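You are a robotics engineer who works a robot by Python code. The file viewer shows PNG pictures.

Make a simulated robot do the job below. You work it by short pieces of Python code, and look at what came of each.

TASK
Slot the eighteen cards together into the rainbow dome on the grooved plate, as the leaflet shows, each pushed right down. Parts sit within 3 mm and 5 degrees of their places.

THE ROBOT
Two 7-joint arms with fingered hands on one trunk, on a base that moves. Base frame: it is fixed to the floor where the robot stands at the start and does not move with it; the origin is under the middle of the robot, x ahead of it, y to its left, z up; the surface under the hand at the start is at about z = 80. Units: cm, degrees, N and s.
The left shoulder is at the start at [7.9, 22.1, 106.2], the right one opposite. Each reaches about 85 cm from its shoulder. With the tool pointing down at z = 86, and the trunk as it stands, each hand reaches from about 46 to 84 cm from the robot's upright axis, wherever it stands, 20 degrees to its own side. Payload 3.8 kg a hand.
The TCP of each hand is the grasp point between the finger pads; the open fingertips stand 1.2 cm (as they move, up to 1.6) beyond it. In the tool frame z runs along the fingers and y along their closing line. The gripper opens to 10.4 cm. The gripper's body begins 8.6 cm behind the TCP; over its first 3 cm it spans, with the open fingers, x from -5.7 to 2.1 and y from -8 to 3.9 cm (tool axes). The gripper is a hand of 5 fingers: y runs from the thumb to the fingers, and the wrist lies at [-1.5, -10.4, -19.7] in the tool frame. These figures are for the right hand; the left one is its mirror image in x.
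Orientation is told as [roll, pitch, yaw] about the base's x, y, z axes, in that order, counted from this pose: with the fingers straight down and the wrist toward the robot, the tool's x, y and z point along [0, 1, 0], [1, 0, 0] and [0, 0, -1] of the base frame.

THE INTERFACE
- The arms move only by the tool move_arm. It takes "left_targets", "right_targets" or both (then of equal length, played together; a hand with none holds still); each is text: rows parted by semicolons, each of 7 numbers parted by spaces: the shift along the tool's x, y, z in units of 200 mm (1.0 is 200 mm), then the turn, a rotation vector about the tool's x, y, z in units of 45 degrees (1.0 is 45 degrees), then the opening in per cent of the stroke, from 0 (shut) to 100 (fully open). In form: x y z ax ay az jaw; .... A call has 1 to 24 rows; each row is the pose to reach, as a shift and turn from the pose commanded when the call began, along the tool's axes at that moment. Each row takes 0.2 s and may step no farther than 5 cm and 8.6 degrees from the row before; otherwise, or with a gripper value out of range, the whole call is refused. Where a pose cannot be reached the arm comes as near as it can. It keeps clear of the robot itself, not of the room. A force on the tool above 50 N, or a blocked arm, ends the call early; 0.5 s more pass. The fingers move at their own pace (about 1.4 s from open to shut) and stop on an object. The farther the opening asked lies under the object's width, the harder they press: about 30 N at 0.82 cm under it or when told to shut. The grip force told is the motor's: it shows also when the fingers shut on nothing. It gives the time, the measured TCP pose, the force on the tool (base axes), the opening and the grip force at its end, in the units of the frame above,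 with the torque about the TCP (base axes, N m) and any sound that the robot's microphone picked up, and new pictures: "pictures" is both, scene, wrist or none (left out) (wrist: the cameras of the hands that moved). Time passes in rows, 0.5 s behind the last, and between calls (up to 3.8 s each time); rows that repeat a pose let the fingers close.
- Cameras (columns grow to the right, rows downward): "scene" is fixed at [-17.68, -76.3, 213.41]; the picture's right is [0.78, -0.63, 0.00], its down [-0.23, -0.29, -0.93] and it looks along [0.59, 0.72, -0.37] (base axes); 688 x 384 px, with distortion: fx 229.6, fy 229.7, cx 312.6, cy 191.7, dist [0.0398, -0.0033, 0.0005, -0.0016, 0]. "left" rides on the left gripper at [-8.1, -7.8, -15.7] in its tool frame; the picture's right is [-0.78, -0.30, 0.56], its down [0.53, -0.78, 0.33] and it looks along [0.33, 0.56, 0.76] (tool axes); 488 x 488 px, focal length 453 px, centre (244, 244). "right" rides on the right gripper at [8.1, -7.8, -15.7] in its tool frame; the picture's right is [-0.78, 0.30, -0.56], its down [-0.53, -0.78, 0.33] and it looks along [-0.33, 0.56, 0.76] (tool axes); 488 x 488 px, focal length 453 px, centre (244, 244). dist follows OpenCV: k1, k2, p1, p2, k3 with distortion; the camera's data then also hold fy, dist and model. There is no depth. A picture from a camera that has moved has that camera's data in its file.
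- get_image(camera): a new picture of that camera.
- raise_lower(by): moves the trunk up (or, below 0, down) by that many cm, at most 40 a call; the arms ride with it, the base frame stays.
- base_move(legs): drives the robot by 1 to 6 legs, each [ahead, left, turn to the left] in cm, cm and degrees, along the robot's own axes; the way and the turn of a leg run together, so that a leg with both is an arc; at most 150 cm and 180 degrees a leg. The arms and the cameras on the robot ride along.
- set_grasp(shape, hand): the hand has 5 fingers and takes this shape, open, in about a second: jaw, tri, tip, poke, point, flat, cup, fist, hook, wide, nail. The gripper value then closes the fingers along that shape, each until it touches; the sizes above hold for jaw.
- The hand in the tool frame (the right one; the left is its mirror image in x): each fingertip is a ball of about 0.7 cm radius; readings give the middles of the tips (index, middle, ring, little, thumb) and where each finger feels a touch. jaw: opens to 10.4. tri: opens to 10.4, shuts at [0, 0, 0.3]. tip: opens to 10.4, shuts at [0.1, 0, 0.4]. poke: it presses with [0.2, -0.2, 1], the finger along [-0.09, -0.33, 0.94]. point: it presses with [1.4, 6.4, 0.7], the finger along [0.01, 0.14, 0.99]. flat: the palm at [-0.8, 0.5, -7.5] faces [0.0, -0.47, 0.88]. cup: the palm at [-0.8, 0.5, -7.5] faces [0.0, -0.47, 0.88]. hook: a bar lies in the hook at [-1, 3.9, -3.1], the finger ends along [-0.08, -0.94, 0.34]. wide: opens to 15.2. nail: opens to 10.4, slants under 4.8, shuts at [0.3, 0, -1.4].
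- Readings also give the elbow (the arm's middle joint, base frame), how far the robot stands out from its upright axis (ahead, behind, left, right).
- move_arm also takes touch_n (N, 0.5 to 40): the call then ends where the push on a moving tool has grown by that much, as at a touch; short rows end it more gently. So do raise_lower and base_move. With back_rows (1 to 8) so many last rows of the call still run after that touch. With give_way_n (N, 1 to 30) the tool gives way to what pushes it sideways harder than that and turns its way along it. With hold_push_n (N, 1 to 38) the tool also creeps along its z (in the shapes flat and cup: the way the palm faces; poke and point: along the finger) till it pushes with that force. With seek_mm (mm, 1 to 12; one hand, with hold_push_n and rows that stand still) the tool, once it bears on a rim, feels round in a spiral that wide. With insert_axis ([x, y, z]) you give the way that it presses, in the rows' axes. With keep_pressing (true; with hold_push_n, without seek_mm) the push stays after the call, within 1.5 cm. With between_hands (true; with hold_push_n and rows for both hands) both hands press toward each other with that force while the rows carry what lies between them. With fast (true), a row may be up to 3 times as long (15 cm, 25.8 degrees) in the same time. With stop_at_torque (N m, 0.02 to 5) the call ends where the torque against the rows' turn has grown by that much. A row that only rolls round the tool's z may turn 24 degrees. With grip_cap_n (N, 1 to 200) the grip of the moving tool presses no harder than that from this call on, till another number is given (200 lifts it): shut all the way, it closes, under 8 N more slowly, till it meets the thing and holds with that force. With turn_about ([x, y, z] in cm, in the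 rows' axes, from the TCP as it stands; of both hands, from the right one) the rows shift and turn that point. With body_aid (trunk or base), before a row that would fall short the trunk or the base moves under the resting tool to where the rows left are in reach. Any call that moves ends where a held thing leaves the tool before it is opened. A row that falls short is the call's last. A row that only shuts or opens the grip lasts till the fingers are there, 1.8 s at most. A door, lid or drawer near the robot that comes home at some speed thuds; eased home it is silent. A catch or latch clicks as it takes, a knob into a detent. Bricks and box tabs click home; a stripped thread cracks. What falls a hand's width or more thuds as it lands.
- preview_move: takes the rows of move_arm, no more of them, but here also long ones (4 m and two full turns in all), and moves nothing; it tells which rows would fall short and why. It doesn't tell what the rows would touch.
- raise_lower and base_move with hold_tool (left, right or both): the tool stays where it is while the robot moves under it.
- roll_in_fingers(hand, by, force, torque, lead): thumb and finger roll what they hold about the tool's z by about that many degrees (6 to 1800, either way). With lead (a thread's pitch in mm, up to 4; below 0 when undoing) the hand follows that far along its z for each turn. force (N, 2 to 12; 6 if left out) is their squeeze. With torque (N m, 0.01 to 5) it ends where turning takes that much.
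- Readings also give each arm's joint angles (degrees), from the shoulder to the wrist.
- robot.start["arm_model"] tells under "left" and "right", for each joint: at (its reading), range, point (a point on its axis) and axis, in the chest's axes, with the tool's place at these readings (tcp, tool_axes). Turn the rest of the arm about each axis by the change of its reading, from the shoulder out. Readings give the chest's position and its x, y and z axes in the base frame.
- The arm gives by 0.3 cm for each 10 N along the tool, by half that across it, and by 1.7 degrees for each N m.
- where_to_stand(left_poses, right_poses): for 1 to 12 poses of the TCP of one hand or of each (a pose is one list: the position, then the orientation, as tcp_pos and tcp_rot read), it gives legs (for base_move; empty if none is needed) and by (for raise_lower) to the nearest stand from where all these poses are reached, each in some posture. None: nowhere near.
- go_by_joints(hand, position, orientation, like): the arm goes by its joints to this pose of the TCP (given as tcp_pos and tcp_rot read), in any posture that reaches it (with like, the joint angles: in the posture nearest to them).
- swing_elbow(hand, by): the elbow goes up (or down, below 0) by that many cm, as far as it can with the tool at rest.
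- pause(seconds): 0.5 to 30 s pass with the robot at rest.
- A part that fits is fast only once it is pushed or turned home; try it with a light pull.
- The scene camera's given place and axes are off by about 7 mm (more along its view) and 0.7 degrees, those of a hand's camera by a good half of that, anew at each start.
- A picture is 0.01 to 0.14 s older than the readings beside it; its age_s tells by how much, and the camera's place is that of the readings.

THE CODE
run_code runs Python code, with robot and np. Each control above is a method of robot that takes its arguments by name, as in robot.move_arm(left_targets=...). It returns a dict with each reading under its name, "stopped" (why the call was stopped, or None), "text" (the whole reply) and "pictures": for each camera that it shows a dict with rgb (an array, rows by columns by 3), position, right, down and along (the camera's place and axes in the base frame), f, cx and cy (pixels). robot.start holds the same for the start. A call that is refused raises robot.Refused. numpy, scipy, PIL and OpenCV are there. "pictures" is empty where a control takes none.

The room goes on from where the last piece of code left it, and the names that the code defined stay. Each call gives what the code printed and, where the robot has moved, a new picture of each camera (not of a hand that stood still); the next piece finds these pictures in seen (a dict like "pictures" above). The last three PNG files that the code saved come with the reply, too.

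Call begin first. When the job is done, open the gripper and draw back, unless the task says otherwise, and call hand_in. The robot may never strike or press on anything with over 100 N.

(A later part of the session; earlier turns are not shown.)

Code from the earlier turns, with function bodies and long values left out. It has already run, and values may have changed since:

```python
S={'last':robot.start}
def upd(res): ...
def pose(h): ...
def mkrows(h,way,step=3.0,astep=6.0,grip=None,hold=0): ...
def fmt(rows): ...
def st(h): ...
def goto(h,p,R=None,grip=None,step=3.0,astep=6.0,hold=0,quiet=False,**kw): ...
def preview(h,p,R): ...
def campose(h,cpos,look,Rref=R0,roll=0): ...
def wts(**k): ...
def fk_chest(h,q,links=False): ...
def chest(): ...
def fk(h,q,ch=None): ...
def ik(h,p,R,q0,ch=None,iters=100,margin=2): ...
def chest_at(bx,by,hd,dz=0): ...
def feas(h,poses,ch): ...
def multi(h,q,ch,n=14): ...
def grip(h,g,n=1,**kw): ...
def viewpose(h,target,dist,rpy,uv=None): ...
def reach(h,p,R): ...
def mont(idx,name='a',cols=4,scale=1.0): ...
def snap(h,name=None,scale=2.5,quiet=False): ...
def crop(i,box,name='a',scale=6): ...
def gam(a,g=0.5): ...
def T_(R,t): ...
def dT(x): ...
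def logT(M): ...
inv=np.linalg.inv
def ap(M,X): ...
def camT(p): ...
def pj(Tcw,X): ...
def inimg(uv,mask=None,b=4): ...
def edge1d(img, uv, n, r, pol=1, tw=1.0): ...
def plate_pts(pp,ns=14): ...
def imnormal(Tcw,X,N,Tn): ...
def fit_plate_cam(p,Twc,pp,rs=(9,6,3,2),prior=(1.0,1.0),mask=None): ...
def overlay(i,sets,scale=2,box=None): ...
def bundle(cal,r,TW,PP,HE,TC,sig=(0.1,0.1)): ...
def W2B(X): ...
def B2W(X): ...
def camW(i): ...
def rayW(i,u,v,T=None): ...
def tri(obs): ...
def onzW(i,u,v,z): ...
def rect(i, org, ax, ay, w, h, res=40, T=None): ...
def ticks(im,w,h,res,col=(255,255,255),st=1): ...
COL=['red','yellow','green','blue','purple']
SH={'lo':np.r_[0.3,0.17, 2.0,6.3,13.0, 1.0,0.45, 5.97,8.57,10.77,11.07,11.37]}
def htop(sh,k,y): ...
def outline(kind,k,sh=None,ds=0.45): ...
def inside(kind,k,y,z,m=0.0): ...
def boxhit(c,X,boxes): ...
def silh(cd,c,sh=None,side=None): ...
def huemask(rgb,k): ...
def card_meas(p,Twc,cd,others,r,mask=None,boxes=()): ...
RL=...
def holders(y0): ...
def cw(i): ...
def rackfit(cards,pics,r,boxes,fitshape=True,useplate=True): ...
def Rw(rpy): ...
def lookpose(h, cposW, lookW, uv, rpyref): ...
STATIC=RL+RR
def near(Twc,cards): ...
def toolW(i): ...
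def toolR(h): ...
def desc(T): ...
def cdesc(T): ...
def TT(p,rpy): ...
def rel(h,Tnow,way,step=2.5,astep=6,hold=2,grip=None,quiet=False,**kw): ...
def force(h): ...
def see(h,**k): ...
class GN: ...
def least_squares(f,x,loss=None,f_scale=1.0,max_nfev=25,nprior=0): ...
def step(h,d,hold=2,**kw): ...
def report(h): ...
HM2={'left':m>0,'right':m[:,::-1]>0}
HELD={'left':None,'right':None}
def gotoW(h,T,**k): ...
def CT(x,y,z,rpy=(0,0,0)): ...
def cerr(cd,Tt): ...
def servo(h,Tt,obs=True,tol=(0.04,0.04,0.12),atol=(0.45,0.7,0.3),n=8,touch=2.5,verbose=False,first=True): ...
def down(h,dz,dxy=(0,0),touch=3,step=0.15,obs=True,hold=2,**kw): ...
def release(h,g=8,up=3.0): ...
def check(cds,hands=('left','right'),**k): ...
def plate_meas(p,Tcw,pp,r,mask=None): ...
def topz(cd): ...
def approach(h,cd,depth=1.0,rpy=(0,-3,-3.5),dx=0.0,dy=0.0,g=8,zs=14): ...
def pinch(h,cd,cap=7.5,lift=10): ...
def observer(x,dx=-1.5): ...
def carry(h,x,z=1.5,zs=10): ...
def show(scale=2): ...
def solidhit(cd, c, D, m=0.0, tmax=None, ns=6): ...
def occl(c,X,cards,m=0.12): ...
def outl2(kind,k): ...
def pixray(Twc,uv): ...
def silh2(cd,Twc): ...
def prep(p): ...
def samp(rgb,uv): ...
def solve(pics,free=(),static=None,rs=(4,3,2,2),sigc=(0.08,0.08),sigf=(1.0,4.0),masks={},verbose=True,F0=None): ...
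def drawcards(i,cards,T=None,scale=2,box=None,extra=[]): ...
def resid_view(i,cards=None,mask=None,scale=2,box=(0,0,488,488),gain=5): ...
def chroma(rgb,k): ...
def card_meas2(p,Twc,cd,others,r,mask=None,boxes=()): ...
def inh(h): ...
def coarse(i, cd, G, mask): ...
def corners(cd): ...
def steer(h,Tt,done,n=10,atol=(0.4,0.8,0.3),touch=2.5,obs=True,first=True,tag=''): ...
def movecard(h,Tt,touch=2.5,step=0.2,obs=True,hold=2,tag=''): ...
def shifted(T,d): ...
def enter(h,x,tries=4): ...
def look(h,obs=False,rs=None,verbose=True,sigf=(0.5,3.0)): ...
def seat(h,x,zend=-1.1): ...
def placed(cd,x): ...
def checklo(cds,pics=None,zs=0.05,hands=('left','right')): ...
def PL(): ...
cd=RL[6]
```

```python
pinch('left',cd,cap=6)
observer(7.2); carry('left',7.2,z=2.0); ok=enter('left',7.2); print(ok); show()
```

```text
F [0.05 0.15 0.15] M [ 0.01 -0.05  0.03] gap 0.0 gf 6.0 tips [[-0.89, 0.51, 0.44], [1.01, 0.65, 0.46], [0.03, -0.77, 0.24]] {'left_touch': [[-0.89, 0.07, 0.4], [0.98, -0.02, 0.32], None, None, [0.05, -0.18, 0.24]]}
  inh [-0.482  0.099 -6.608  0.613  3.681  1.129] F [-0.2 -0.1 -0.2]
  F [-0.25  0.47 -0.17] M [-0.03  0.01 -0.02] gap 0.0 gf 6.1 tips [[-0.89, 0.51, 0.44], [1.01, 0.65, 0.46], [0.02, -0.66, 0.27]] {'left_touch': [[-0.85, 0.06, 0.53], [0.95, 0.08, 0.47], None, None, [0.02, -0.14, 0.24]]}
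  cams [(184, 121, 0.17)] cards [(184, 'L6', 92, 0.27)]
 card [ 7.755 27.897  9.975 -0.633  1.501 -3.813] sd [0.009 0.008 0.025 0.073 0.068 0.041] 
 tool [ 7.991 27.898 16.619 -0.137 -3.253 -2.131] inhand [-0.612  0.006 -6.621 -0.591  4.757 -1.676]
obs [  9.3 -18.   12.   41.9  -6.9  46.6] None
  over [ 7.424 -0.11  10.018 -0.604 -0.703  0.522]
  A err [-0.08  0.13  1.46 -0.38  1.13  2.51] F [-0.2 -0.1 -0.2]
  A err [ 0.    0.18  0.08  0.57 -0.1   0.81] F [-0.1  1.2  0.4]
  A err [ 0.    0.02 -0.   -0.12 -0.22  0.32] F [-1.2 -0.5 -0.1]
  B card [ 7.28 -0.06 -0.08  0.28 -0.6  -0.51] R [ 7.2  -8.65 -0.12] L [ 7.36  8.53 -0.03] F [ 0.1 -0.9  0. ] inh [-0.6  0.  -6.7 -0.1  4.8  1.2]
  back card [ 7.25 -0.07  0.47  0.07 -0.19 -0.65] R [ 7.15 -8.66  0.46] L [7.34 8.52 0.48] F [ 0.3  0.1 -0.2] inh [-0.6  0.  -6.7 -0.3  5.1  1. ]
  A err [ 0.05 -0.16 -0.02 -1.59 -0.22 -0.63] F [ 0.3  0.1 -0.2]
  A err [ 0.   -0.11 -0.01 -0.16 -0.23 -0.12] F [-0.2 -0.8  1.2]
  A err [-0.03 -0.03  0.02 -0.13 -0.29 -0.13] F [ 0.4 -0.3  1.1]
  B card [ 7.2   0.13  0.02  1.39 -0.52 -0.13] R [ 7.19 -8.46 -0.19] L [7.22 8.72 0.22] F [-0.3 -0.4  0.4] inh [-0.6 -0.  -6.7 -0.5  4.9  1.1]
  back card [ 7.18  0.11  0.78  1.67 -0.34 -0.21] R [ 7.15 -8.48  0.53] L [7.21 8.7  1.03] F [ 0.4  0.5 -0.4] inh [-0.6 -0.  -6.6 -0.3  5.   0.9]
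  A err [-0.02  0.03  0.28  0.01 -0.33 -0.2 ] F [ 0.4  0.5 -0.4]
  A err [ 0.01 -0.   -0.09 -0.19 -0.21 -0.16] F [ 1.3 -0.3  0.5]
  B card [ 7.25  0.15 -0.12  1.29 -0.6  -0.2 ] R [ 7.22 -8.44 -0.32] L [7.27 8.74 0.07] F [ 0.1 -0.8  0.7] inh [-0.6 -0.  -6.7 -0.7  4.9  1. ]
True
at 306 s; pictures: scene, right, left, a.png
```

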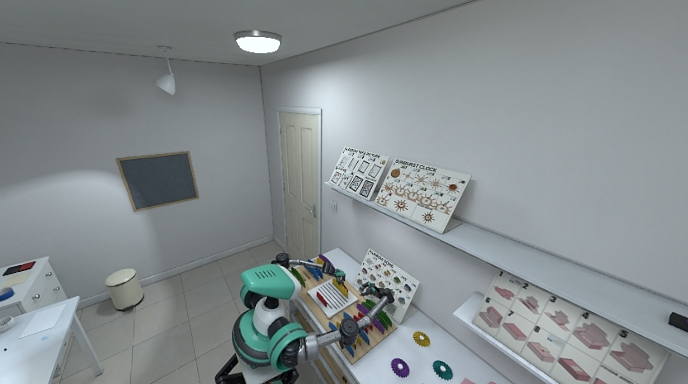

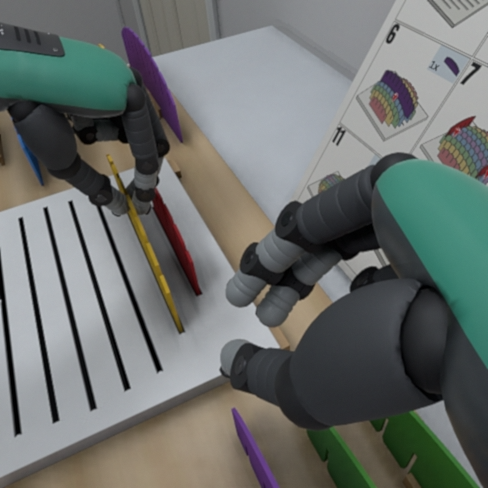

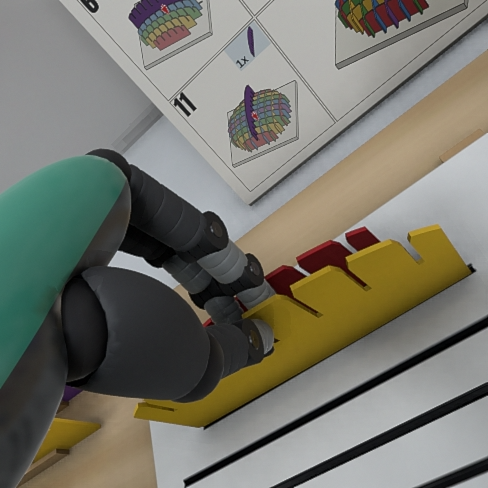

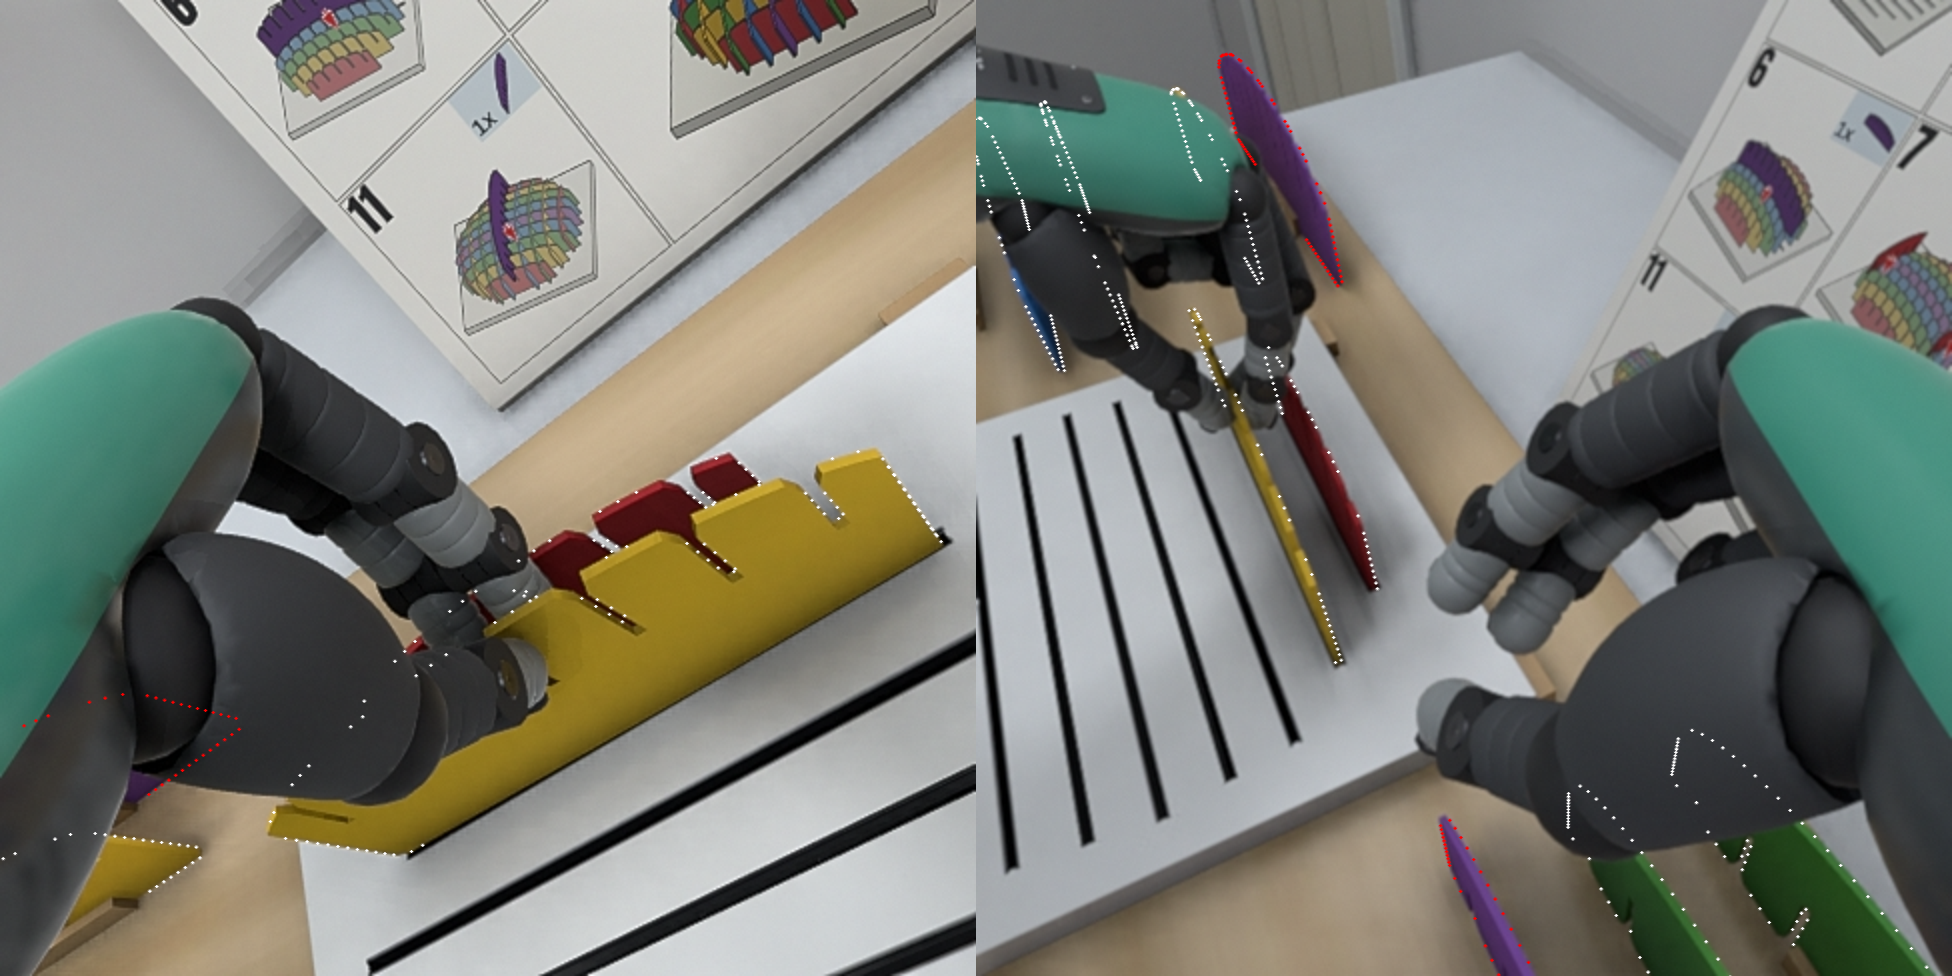

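```python
ok=seat('left',7.2); print(ok); report('left')
```

```text
C card [ 7.2   0.06 -0.16  1.67 -0.45 -0.06] R [ 7.2  -8.52 -0.41] L [7.21 8.65 0.09] F [-0.3  0.6 -0.2] inh [-0.5 -0.  -6.7 -0.5  4.5  1.1]
  C card [ 7.22 -0.04 -0.17  2.11 -0.04 -0.17] R [ 7.19 -8.62 -0.49] L [7.24 8.55 0.14] F [-0.3  0.8 -0.1] inh [-0.6  0.  -6.7 -0.   4.9  1. ]
  D card [ 7.21 -0.02 -0.44  1.04 -0.54  0.05] R [ 7.22 -8.61 -0.59] L [ 7.2   8.57 -0.28] F [ 0.1  1.1 -0.6] inh [-0.5  0.1 -6.6  0.3  4.4  1. ]
  E card [ 7.21 -0.04 -0.94 -0.4   0.24  0.01] R [ 7.21 -8.63 -0.88] L [ 7.21  8.55 -1.  ] F [-0.  -0.1  0.1] inh [-0.6  0.  -6.7 -0.1  4.8  0.9]
  F card [ 7.2  -0.   -1.12 -0.38 -0.4   0.01] R [ 7.2  -8.59 -1.06] L [ 7.2   8.59 -1.18] F [ 0.4 -0.5  1. ] inh [-0.5  0.1 -6.7 -0.   4.3  1. ]
  F card [ 7.21 -0.   -1.1  -0.36 -0.4  -0.03] R [ 7.2  -8.59 -1.05] L [ 7.21  8.59 -1.16] F [ 0.4 -0.5  2.8] inh [-0.5  0.  -6.7 -0.3  3.9  0.9]
True
  F [ 0.44 -0.5   2.84] M [-0.02 -0.01  0.02] gap 0.0 gf 5.9 tips [[-1.0, 0.58, 0.42], [0.9, 0.62, 0.39], [0.1, -0.68, 0.3]] {'left_touch': [[-0.91, 0.03, 0.34], [0.97, 0.13, 0.44], None, None, [0.05, -0.09, 0.46]]}
at 312 s; pictures: scene, left
```

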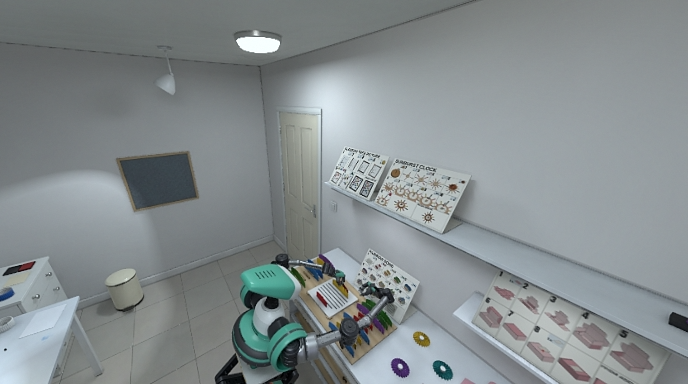

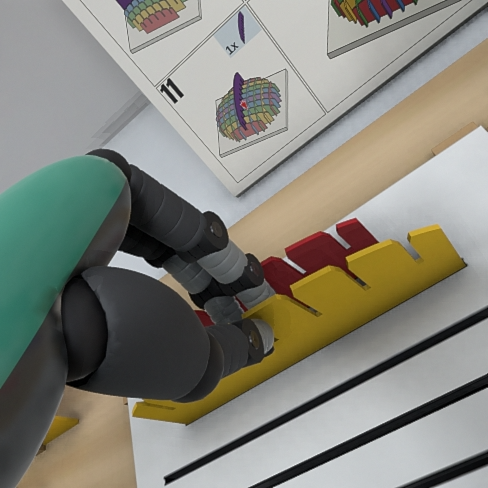

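```python
def enter(h,x,tries=5):
    cd=HELD[h][0]; L=SH['lo'][7+cd['k']]; rho=np.degrees(0.28/L)
    for a in range(tries):
        TA=CT(x,0.15,0.5,(rho,0,0))
        def doneA(e):
            c=corners(cd); return abs(c[0,0]-x)<0.06 and abs(c[1,0]-x)<0.25 and 0.08<c[0,1]+L<0.26 and 0.08<c[0,2]<0.4 and 0.38<c[1,2]-c[0,2]<0.9 and abs(e[4])<1.3
        if not steer(h,TA,doneA,n=12,tag='A',atol=(np.degrees(0.07/L),0.8,0.3),first=(a==0)):
            if S['stopped']: return False
            continue
        for b in range(2):
            c=corners(cd); stp=movecard(h,shifted(cd['T'],[-(c[0,0]-x)*.6,0,-0.36-c[0,2]]),touch=2,tag='B',hold=1); c=corners(cd)
            if c[0,2]<-0.22 and abs(c[0,0]-x)<0.14: return True
            if stp or abs(c[0,0]-x)>0.08 or c[0,1]+L<0 or c[1,2]<0.1: break
        movecard(h,shifted(cd['T'],[0,0,0.25-c[0,2]]),touch=5,tag='back')
    return False
def finish(cd,x):
    S['guide']=None; release('left'); placed(cd,x); checklo([cd])
finish(cd,7.2)
cd=RL[7]; Tn=approach('left',cd,0.95,(0,-4,-1.5)); assert not S['stopped']
pinch('left',cd,cap=6)
observer(-7.2,-2.5); carry('left',-7.2,z=2.0); ok=enter('left',-7.2); print(ok); show()
```

```text
F [-0.11 -0.13  0.63] M [-0.05 -0.04  0.  ] gap 0.93 gf 0.2 tips [[-0.88, 1.05, 0.52], [0.92, 1.2, 0.41], [0.0, -1.32, 0.31]] {}
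  L6 yellow [ 7.21  0.03 -1.07 -0.11  0.11 -0.05]
  above [-0.097 -0.032 -0.046  0.254  0.249  0.078]
  at [0.048 0.042 0.033 0.218 0.228 0.099]
  F [-0.29  0.07  0.13] M [ 0.    0.   -0.05] gap 0.93 gf 0.0 tips [[-0.88, 1.05, 0.52], [0.92, 1.2, 0.41], [0.0, -1.32, 0.31]] {}
  F [-0.14 -0.05  0.04] M [-0.04  0.02  0.04] gap 0.0 gf 5.9 tips [[-0.86, 0.52, 0.42], [0.88, 0.52, 0.3], [0.03, -0.87, 0.35]] {'left_touch': [[-0.93, -0.1, 0.34], [0.93, -0.12, 0.26], None, None, [-0.05, -0.27, 0.3]]}
  inh [-0.66   0.119 -6.707  0.768  3.973 -3.924] F [-0.1 -0.  -0.3]
  F [-0.09  0.14 -0.02] M [-0.01 -0.01  0.03] gap 0.0 gf 6.1 tips [[-0.79, 0.4, 0.39], [0.93, 0.64, 0.37], [0.05, -0.76, 0.32]] {'left_touch': [[-0.78, -0.1, 0.31], [0.92, 0.03, 0.35], None, None, [0.02, -0.3, 0.33]]}
  cams [(232, 30, 0.08)] cards [(232, 'L7', 72, 0.29)]
 card [11.718 28.085  9.774  0.169  1.184 -6.368] sd [0.019 0.013 0.043 0.104 0.073 0.059] 
 tool [12.055 28.044 16.518  0.298 -3.786 -1.452] inhand [-0.783 -0.003 -6.707 -0.455  4.93  -4.958]
obs [ -3.3 -16.3  14.2  17.6 -18.4  75.3] None
  over [-7.54   0.096 10.27  -1.362 -0.563 -0.999]
  A err [-0.05 -0.24  1.4  -2.74  0.88 -0.03] F [-0.3 -0.1 -0.3]
  A err [ 0.01  0.02 -0.03 -0.06  0.32  0.15] F [ 0.3  0.1 -0.2]
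  B card [-7.2   0.59 -0.19  5.39 -0.66  0.08] R [-7.18 -7.96 -1.  ] L [-7.22  9.14  0.61] F [0.8 0.5 0. ] inh [-0.8  0.2 -6.8  1.   4.8 -5.4]
True
at 343 s; pictures: scene, right, left, a.png
```

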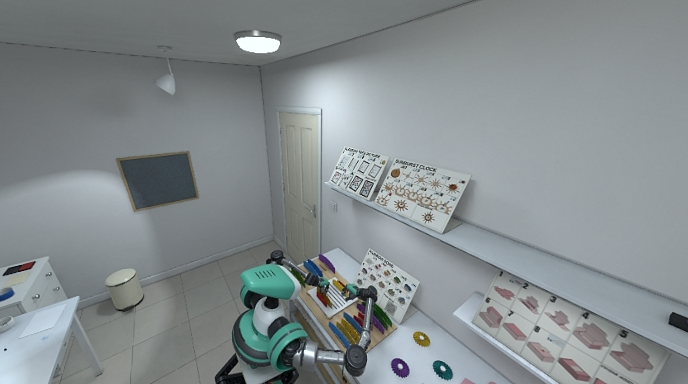

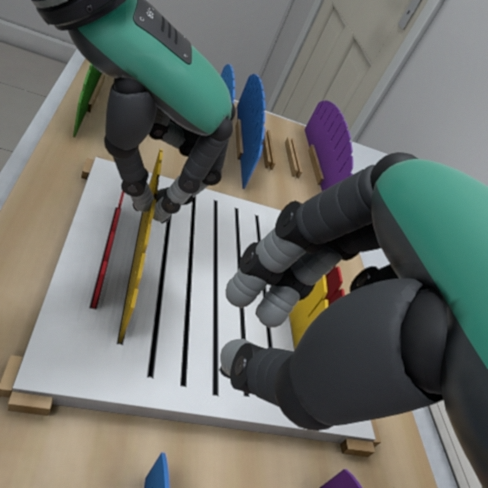

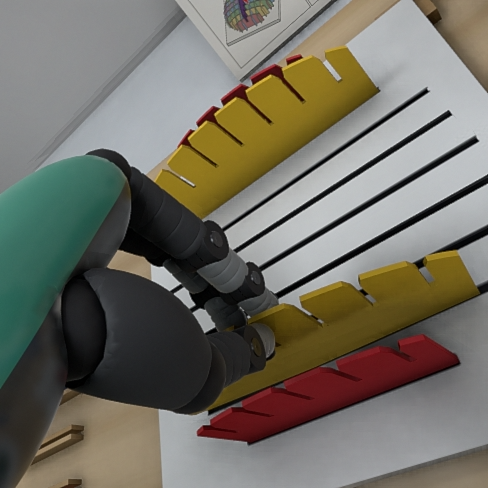

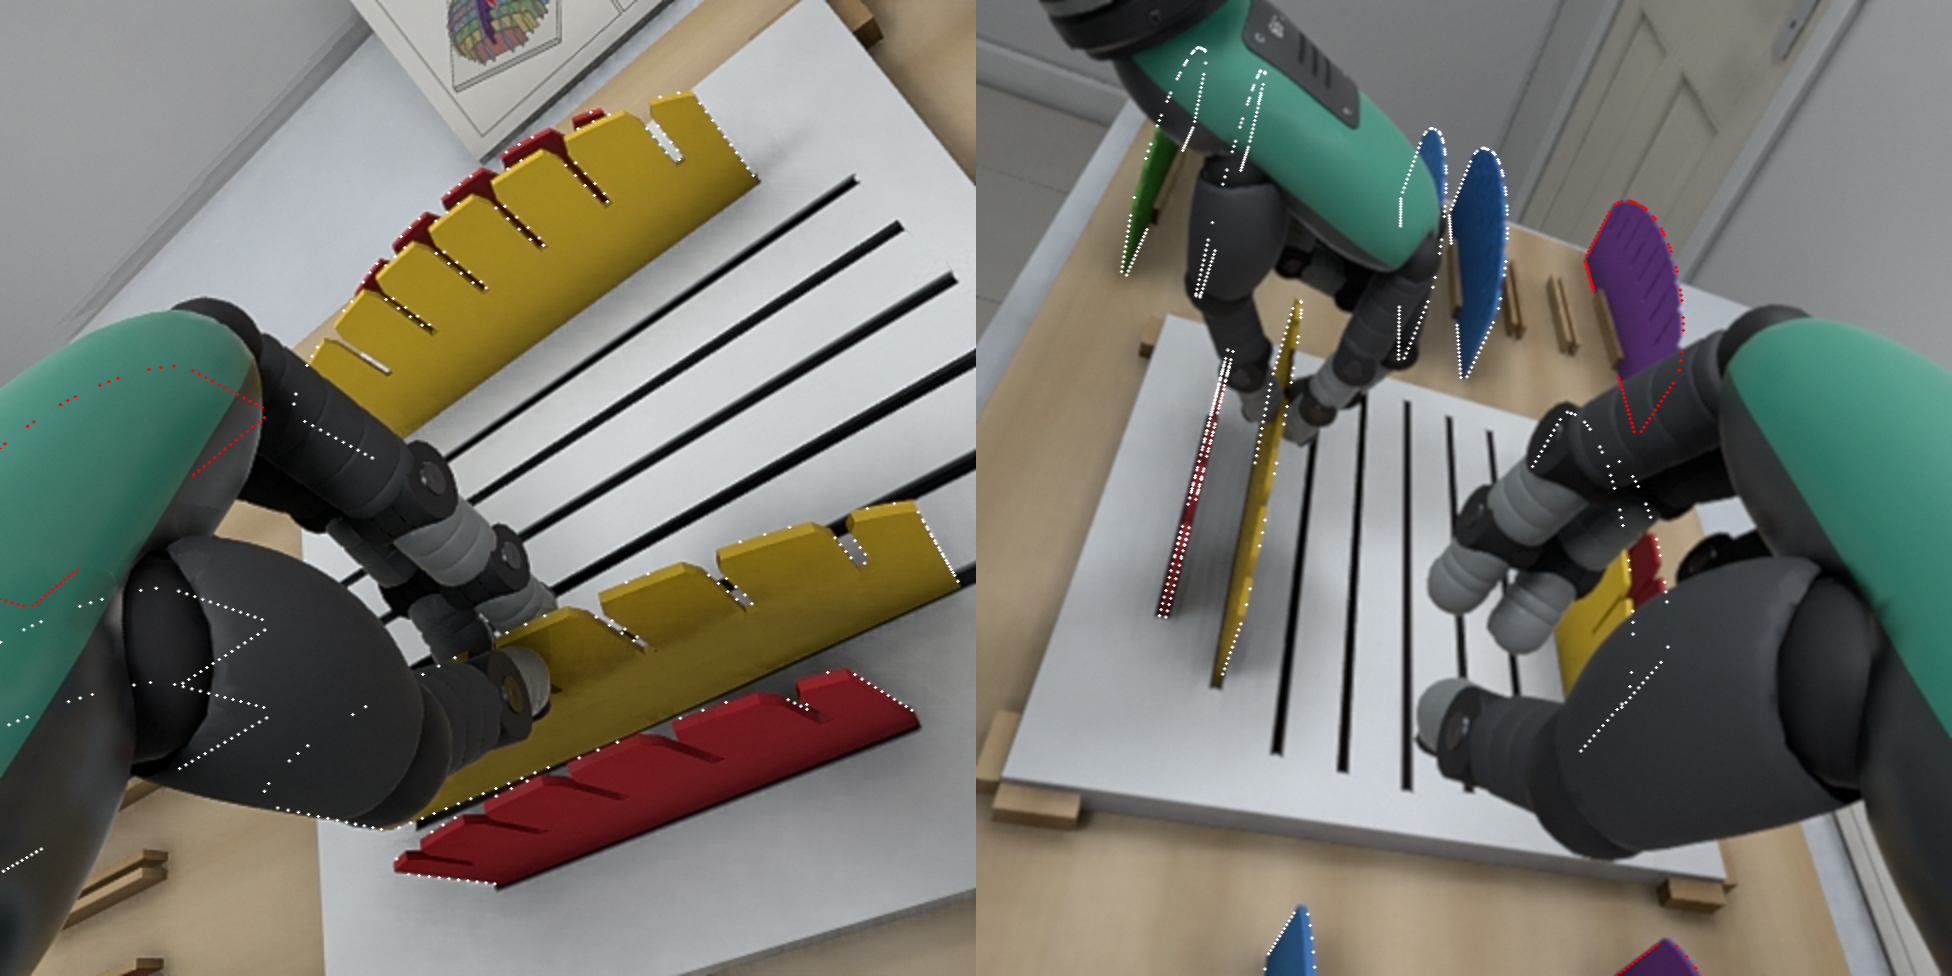

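```python
def seat(h,x,zend=-1.1):
    cd=HELD[h][0]; L=SH['lo'][7+cd['k']]; S['guide']=x; look(h,True,verbose=False); rho=np.degrees(0.3/L)
    for a in range(5):
        for it in range(6):
            d=cdesc(cd['T']); c=corners(cd)
            if (d[1]<0.015 and c[1,2]>-0.1 and d[3]<1.5*rho) or c[1,2]<-0.25: break
            if c[0,2]>-0.15: return False
            rl=d[3] if 0.7*rho<d[3]<1.3*rho else rho
            movecard(h,CT(x,-0.02 if abs(d[3]-rl)<1 else 0.08,0.12-L*np.radians(rl),(rl,d[4]*0.5,0)),touch=2,tag='C',hold=1)
        d=cdesc(cd['T']); c=corners(cd)
        if c[1,2]<-0.25 and c[0,2]<-0.25: break
        movecard(h,CT(x,-0.02,max(-0.5,zend),(d[3]*0.35,d[4]*0.5,0)),touch=2,tag='D',hold=1,step=0.15); c=corners(cd)
        if c[1,2]<-0.25 and c[0,2]<-0.25: break
        if c[0,2]>-0.2: return False
        if not(S['stopped'] or force(h)[0][2]>1):
            d=cdesc(cd['T'])
            if d[1]<0.03:
                movecard(h,CT(x,-0.02,max(-0.55,zend),(0,d[4]*0.5,0)),touch=2,tag='D2',hold=1,step=0.15); c=corners(cd)
                if c[1,2]<-0.25 and c[0,2]<-0.25: break
        movecard(h,CT(x,-0.03,-0.15,(rho,0,0)),touch=4,tag='back',hold=1)
    else: return False
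    d=cdesc(cd['T'])
    if d[2]>zend+0.25: movecard(h,CT(x,0,zend+0.15,(0,d[4]*0.3,0)),touch=2.5,tag='E',step=0.15)
    for it in range(3):
        if S['stopped'] or force(h)[0][2]>1.5 or (zend>-1.05 and cd['T'][2,3]<zend+0.1): break
        d=cdesc(cd['T']); movecard(h,CT(x,0,zend-0.1 if zend<-1.05 else zend,(d[3]*0.5,d[4]*0.3,0)),touch=3,tag='F',step=0.08)
    return True
ok=seat('left',-7.2); print(ok); report('left')
```

```text
C card [-7.2   0.09 -0.18  2.29  0.48  0.15] R [-7.18 -8.49 -0.52] L [-7.22  8.67  0.16] F [-0.3  0.5  1. ] inh [-0.9  0.2 -6.8  1.4  5.6 -5.3]
  C card [-7.2  -0.03 -0.13  2.15  0.37  0.16] R [-7.18 -8.61 -0.46] L [-7.23  8.55  0.19] F [ 0.6 -0.   0.4] inh [-0.8  0.2 -6.7  1.2  5.5 -5.3]
  D card [-7.19 -0.02 -0.45  1.22 -0.17 -0.05] R [-7.2  -8.61 -0.63] L [-7.18  8.57 -0.26] F [-0.1 -0.2 -0.8] inh [-0.8  0.2 -6.7  1.3  5.2 -5.5]
  E card [-7.19 -0.03 -0.99 -0.12  0.27 -0.08] R [-7.2  -8.62 -0.97] L [-7.18  8.56 -1.  ] F [ 0.2  0.1 -0. ] inh [-0.8  0.2 -6.7  1.8  5.6 -5.5]
  F card [-7.19 -0.02 -1.1   0.03 -0.54 -0.04] R [-7.2  -8.61 -1.1 ] L [-7.19  8.57 -1.09] F [0.4 0.5 0.5] inh [-0.7  0.2 -6.7  1.7  4.9 -5.5]
  F card [-7.19 -0.03 -1.11 -0.02 -0.45 -0.08] R [-7.2  -8.62 -1.1 ] L [-7.18  8.56 -1.11] F [-0.  -0.1  0.8] inh [-0.7  0.2 -6.7  1.6  4.4 -5.5]
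  F card [-7.19  0.01 -1.11 -0.19 -0.14 -0.04] R [-7.2  -8.58 -1.09] L [-7.19  8.6  -1.14] F [-0.  -0.8  3.5] inh [-0.7  0.2 -6.7  1.4  4.8 -5.4]
True
  F [-0.01 -0.78  3.53] M [-0.    0.03 -0.02] gap 0.07 gf 5.5 tips [[-0.8, 0.41, 0.35], [0.95, 0.55, 0.33], [-0.02, -0.86, 0.26]] {'left_touch': [[-0.81, -0.1, 0.31], [0.83, 0.01, 0.36], None, None, [-0.16, -0.3, 0.28]]}
at 351 s; pictures: scene, left
```

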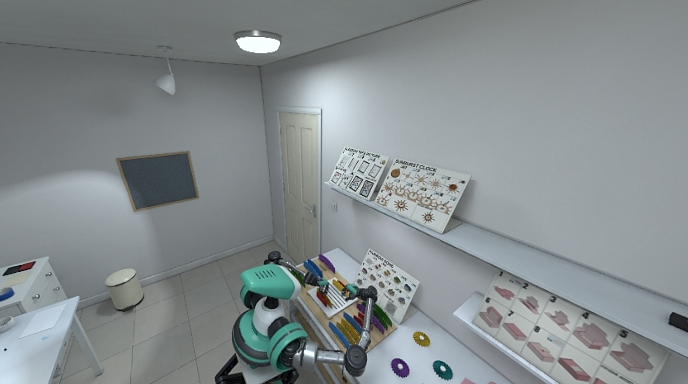

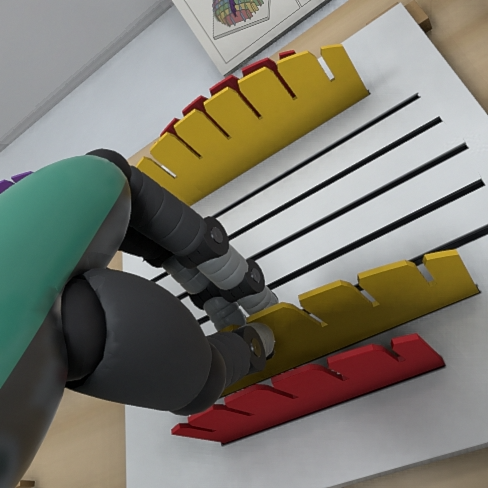

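```python
finish(cd,-7.2)
cd=RL[1]; Tn=approach('left',cd,0.88,(0,-4,0)); assert not S['stopped']
pinch('left',cd,cap=6)
observer(4.8,-2.5); carry('left',4.8,z=2.0); ok=enter('left',4.8); print(ok); show()
```

```text
F [ 0.06 -0.17  0.78] M [ 0.   -0.01  0.  ] gap 0.93 gf 0.0 tips [[-0.79, 1.15, 0.38], [0.92, 1.13, 0.41], [-0.09, -1.16, 0.28]] {}
  L7 yellow [-7.2   0.02 -1.09 -0.02 -0.15  0.01]
  above [-0.067 -0.177 -0.08  -0.046  0.117 -0.116]
  above [ 0.034 -0.095  0.058 -0.044  0.158 -0.152]
  at [-0.063  0.124 -0.072 -0.07   0.153 -0.146]
  F [-0.13  0.15 -0.36] M [ 0.    0.   -0.02] gap 0.93 gf 0.1 tips [[-0.79, 1.15, 0.38], [0.92, 1.13, 0.41], [-0.09, -1.16, 0.28]] {}
  F [ 0.19 -0.    0.29] M [-0.04 -0.   -0.01] gap 0.25 gf 6.4 tips [[-0.79, 0.54, 0.39], [0.89, 0.63, 0.33], [0.05, -0.79, 0.17]] {'left_touch': [[-0.82, -0.01, 0.42], [0.92, 0.06, 0.37], None, None, [0.02, -0.22, 0.19]]}
  inh [-0.566 -0.091 -7.225  0.118  3.75   0.067] F [ 0.5  0.1 -0.5]
  F [ 0.51 -0.13 -0.28] M [-0.01 -0.02  0.  ] gap 0.16 gf 6.0 tips [[-0.79, 0.54, 0.39], [0.89, 0.63, 0.33], [0.05, -0.79, 0.17]] {'left_touch': [[-0.78, 0.02, 0.34], [0.89, 0.14, 0.29], None, None, [0.11, -0.18, 0.29]]}
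  cams [(263, 407, 0.24)] cards [(263, 'L1', 99, 0.14)]
 card [-12.159  27.9    10.072   0.33    0.267  -0.065] sd [0.007 0.009 0.021 0.062 0.052 0.028] 
 tool [-12.023  27.975  17.272  -0.102  -3.887  -0.126] inhand [-0.624 -0.062 -7.174  0.436  4.154  0.069]
obs [  8.9 -16.3  14.1  17.3 -18.6  75.4] None
  over [ 4.675  0.138  9.947 -0.004  0.058  0.037]
  A err [ 0.16 -0.03  1.43 -1.32  0.06  0.89] F [ 0.1 -0.1  0.3]
  A err [-0.   -0.07  0.04 -0.21  0.35 -0.49] F [ 0.7 -0.7 -0.4]
  A err [-0.06 -0.01  0.07 -0.49  0.36 -0.06] F [ 0.6 -0.1 -0.1]
  A err [-0.   -0.04  0.04 -0.11  0.89 -0.12] F [ 0.6 -0.7 -1. ]
  B card [ 4.79  0.04 -0.07  1.22  0.62 -0.03] R [  4.78 -10.75  -0.3 ] L [ 4.79 10.83  0.16] F [-0.2 -1.  -0.2] inh [-0.7 -0.1 -7.2  0.1  4.7  0.2]
True
at 384 s; pictures: scene, right, left, a.png
```

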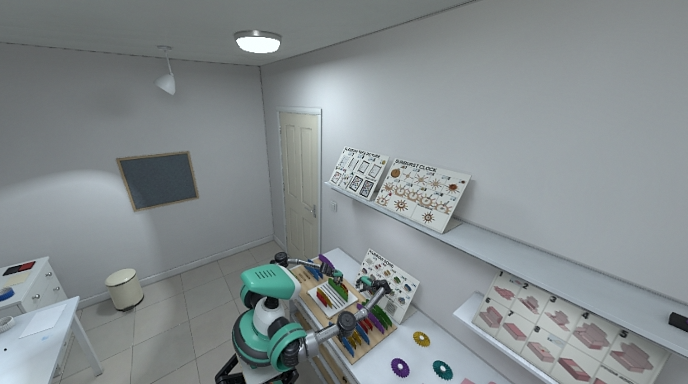

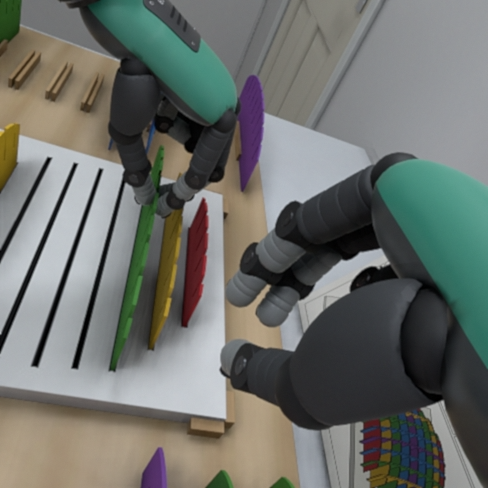

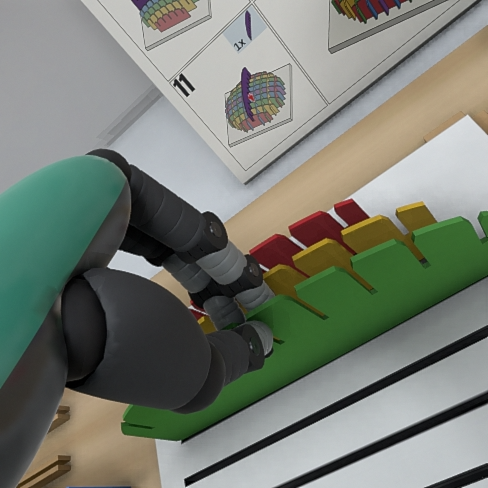

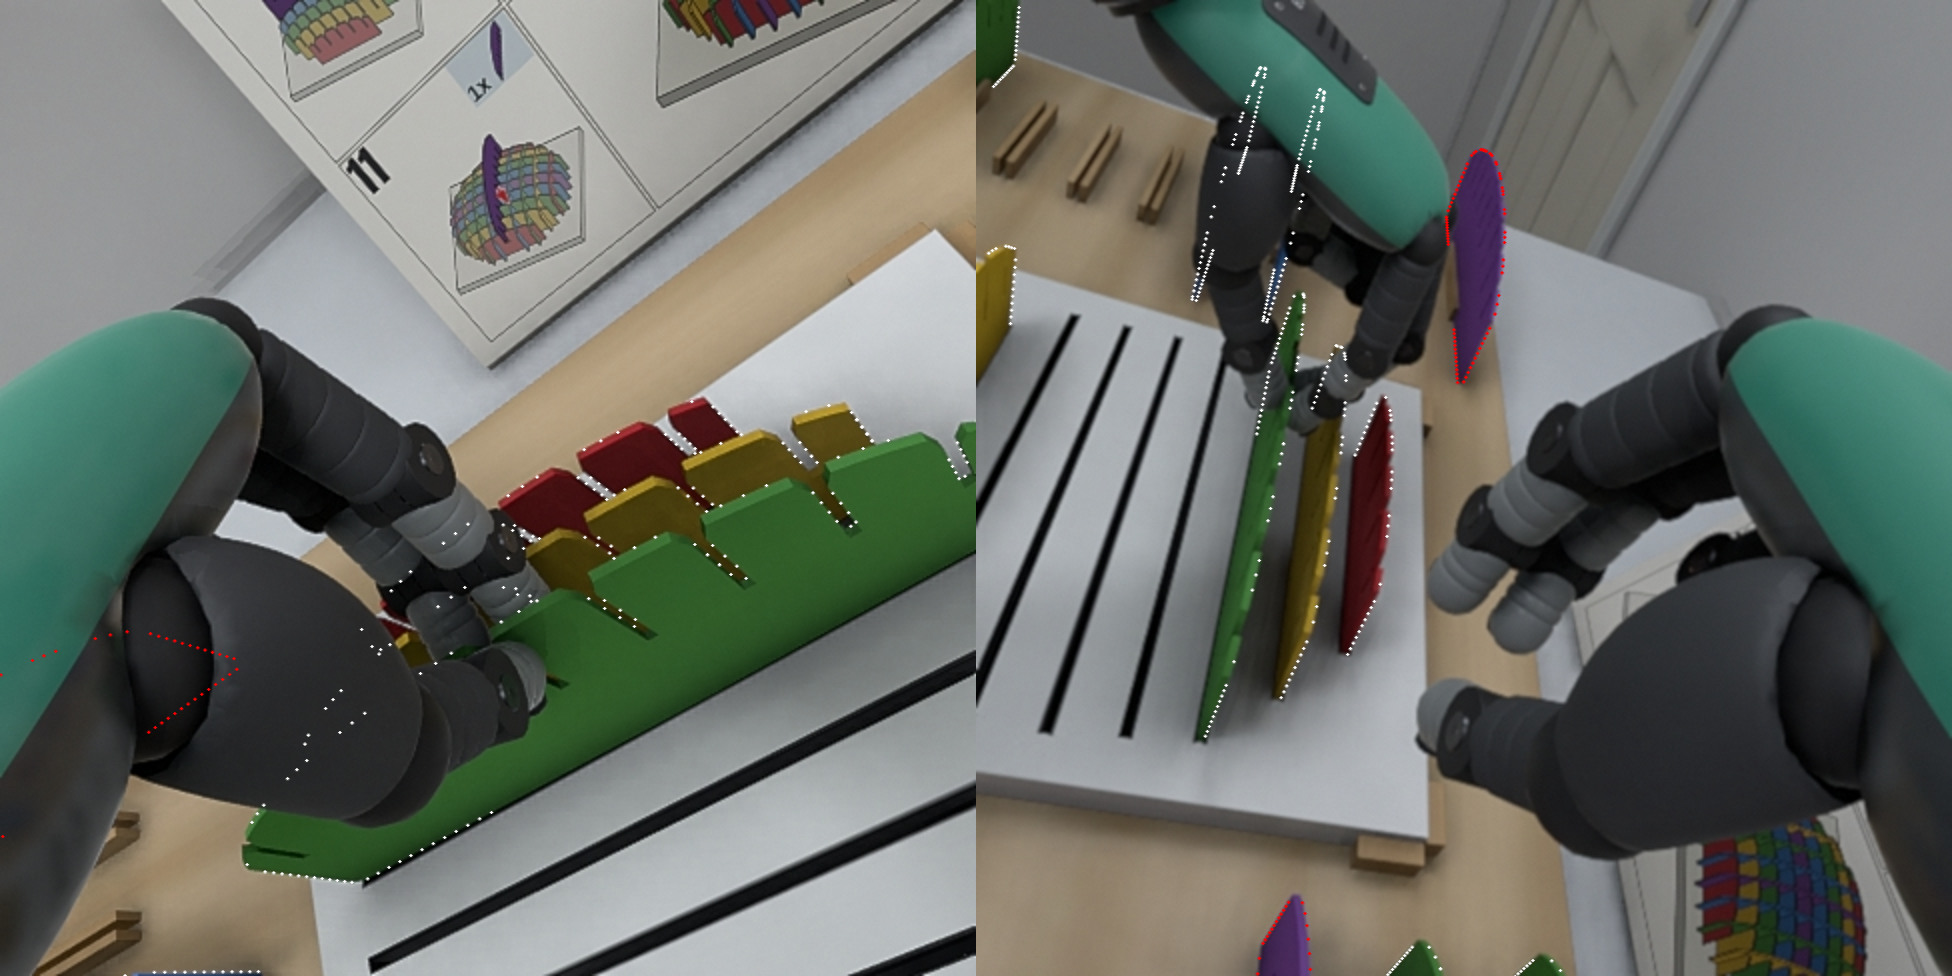

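```python
ok=seat('left',4.8); print(ok); report('left')
crop(S['pics'][1],(90,130,250,290),'a',6)
```

```text
C card [ 4.81  0.06 -0.09  1.25  0.76 -0.03] R [  4.8  -10.73  -0.33] L [ 4.82 10.84  0.14] F [ 0.3 -0.3 -1.4] inh [-0.8 -0.1 -7.2  0.   5.4  0.2]
  C card [ 4.79 -0.05 -0.19  1.26 -0.32 -0.02] R [  4.79 -10.84  -0.43] L [ 4.8  10.74  0.04] F [ 0.6 -0.4  0.5] inh [-0.6 -0.1 -7.2  0.   4.3  0.2]
  D card [ 4.82  0.02 -0.47  0.78  0.07 -0.02] R [  4.81 -10.76  -0.61] L [ 4.82 10.81 -0.32] F [-0.3 -0.7  0.3] inh [-0.7 -0.1 -7.2  0.2  4.8  0.1]
  E card [ 4.82  0.03 -0.99 -0.23  0.1  -0.04] R [  4.81 -10.76  -0.95] L [ 4.83 10.82 -1.03] F [ 0.2 -0.1 -0.1] inh [-0.7 -0.1 -7.2 -0.1  4.9  0.2]
  F card [ 4.81 -0.06 -1.07 -0.31 -0.46 -0.03] R [  4.81 -10.85  -1.01] L [ 4.82 10.73 -1.13] F [ 0.1 -0.4  2.3] inh [-0.7 -0.1 -7.1 -0.2  4.4  0.1]
True
  F [ 0.07 -0.35  2.25] M [ 0.01 -0.03  0.02] gap 0.16 gf 6.1 tips [[-0.79, 0.54, 0.39], [0.89, 0.63, 0.33], [-0.02, -0.76, 0.16]] {'left_touch': [[-0.77, 0.11, 0.37], [0.9, 0.1, 0.35], None, None, [0.02, -0.23, 0.28]]}
at 389 s; pictures: scene, left, a.png
```

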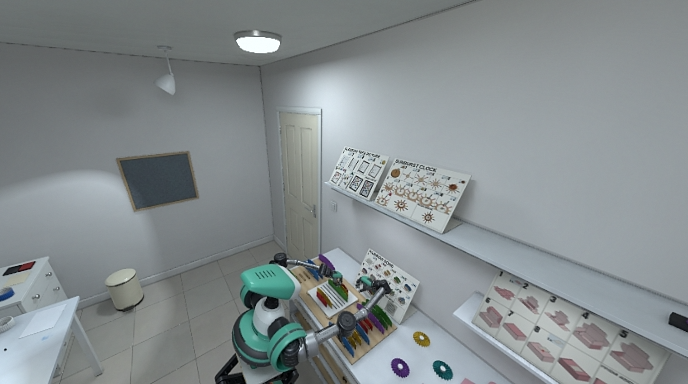

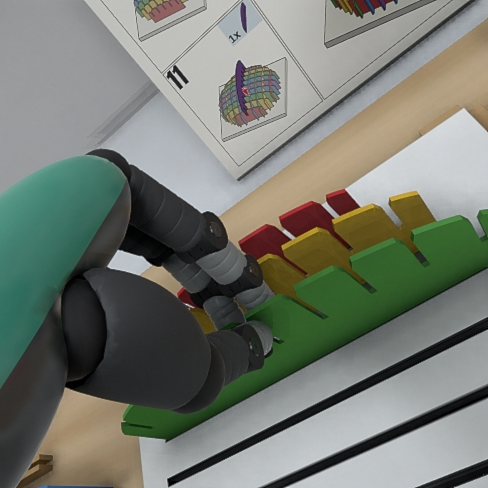

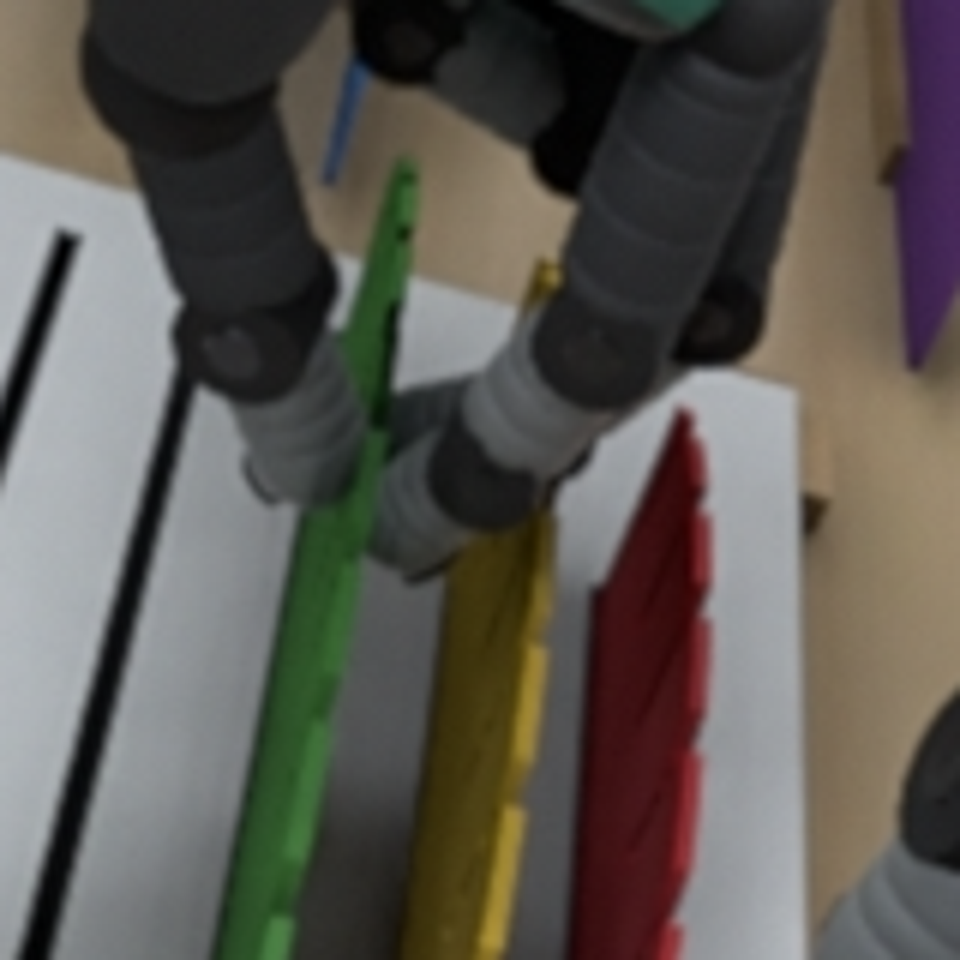

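```python
movecard('left',CT(4.8,0,-0.72),touch=4,step=0.15)
S['guide']=None; release('left',7); placed(cd,4.8); checklo([cd,RL[6],RL[2]],zs=0.5); print(S['q'])
```

```text
card [ 4.8   0.   -0.84  0.37 -0.07 -0.04] R [  4.79 -10.79  -0.91] L [ 4.81 10.79 -0.77] F [-0.4  0.  -0.4] inh [-0.6 -0.1 -7.2  0.2  4.2  0.2]
  F [-0.1   0.05 -0.07] M [-0.01  0.03 -0.01] gap 0.84 gf 0.2 tips [[-0.87, 1.06, 0.36], [0.84, 1.01, 0.4], [0.08, -1.06, 0.15]] {}
  L1 green [ 4.8  -0.03 -1.06 -0.07 -0.07 -0.02]
  L6 yellow [ 7.2   0.01 -1.08 -0.06  0.14 -0.07]
  L2 red [ 9.61 -0.03 -1.07 -0.06 -0.1  -0.12]
cams [(289, 43, 0.09), (290, 288, 0.36)] cards [(289, 'L1', 43, 0.27), (289, 'L6', 45, 0.3), (289, 'L2', 34, 0.28), (290, 'L1', 31, 0.47), (290, 'L6', 17, 0.37), (290, 'L2', 33, 0.51)]
at 393 s; pictures: scene, left
```

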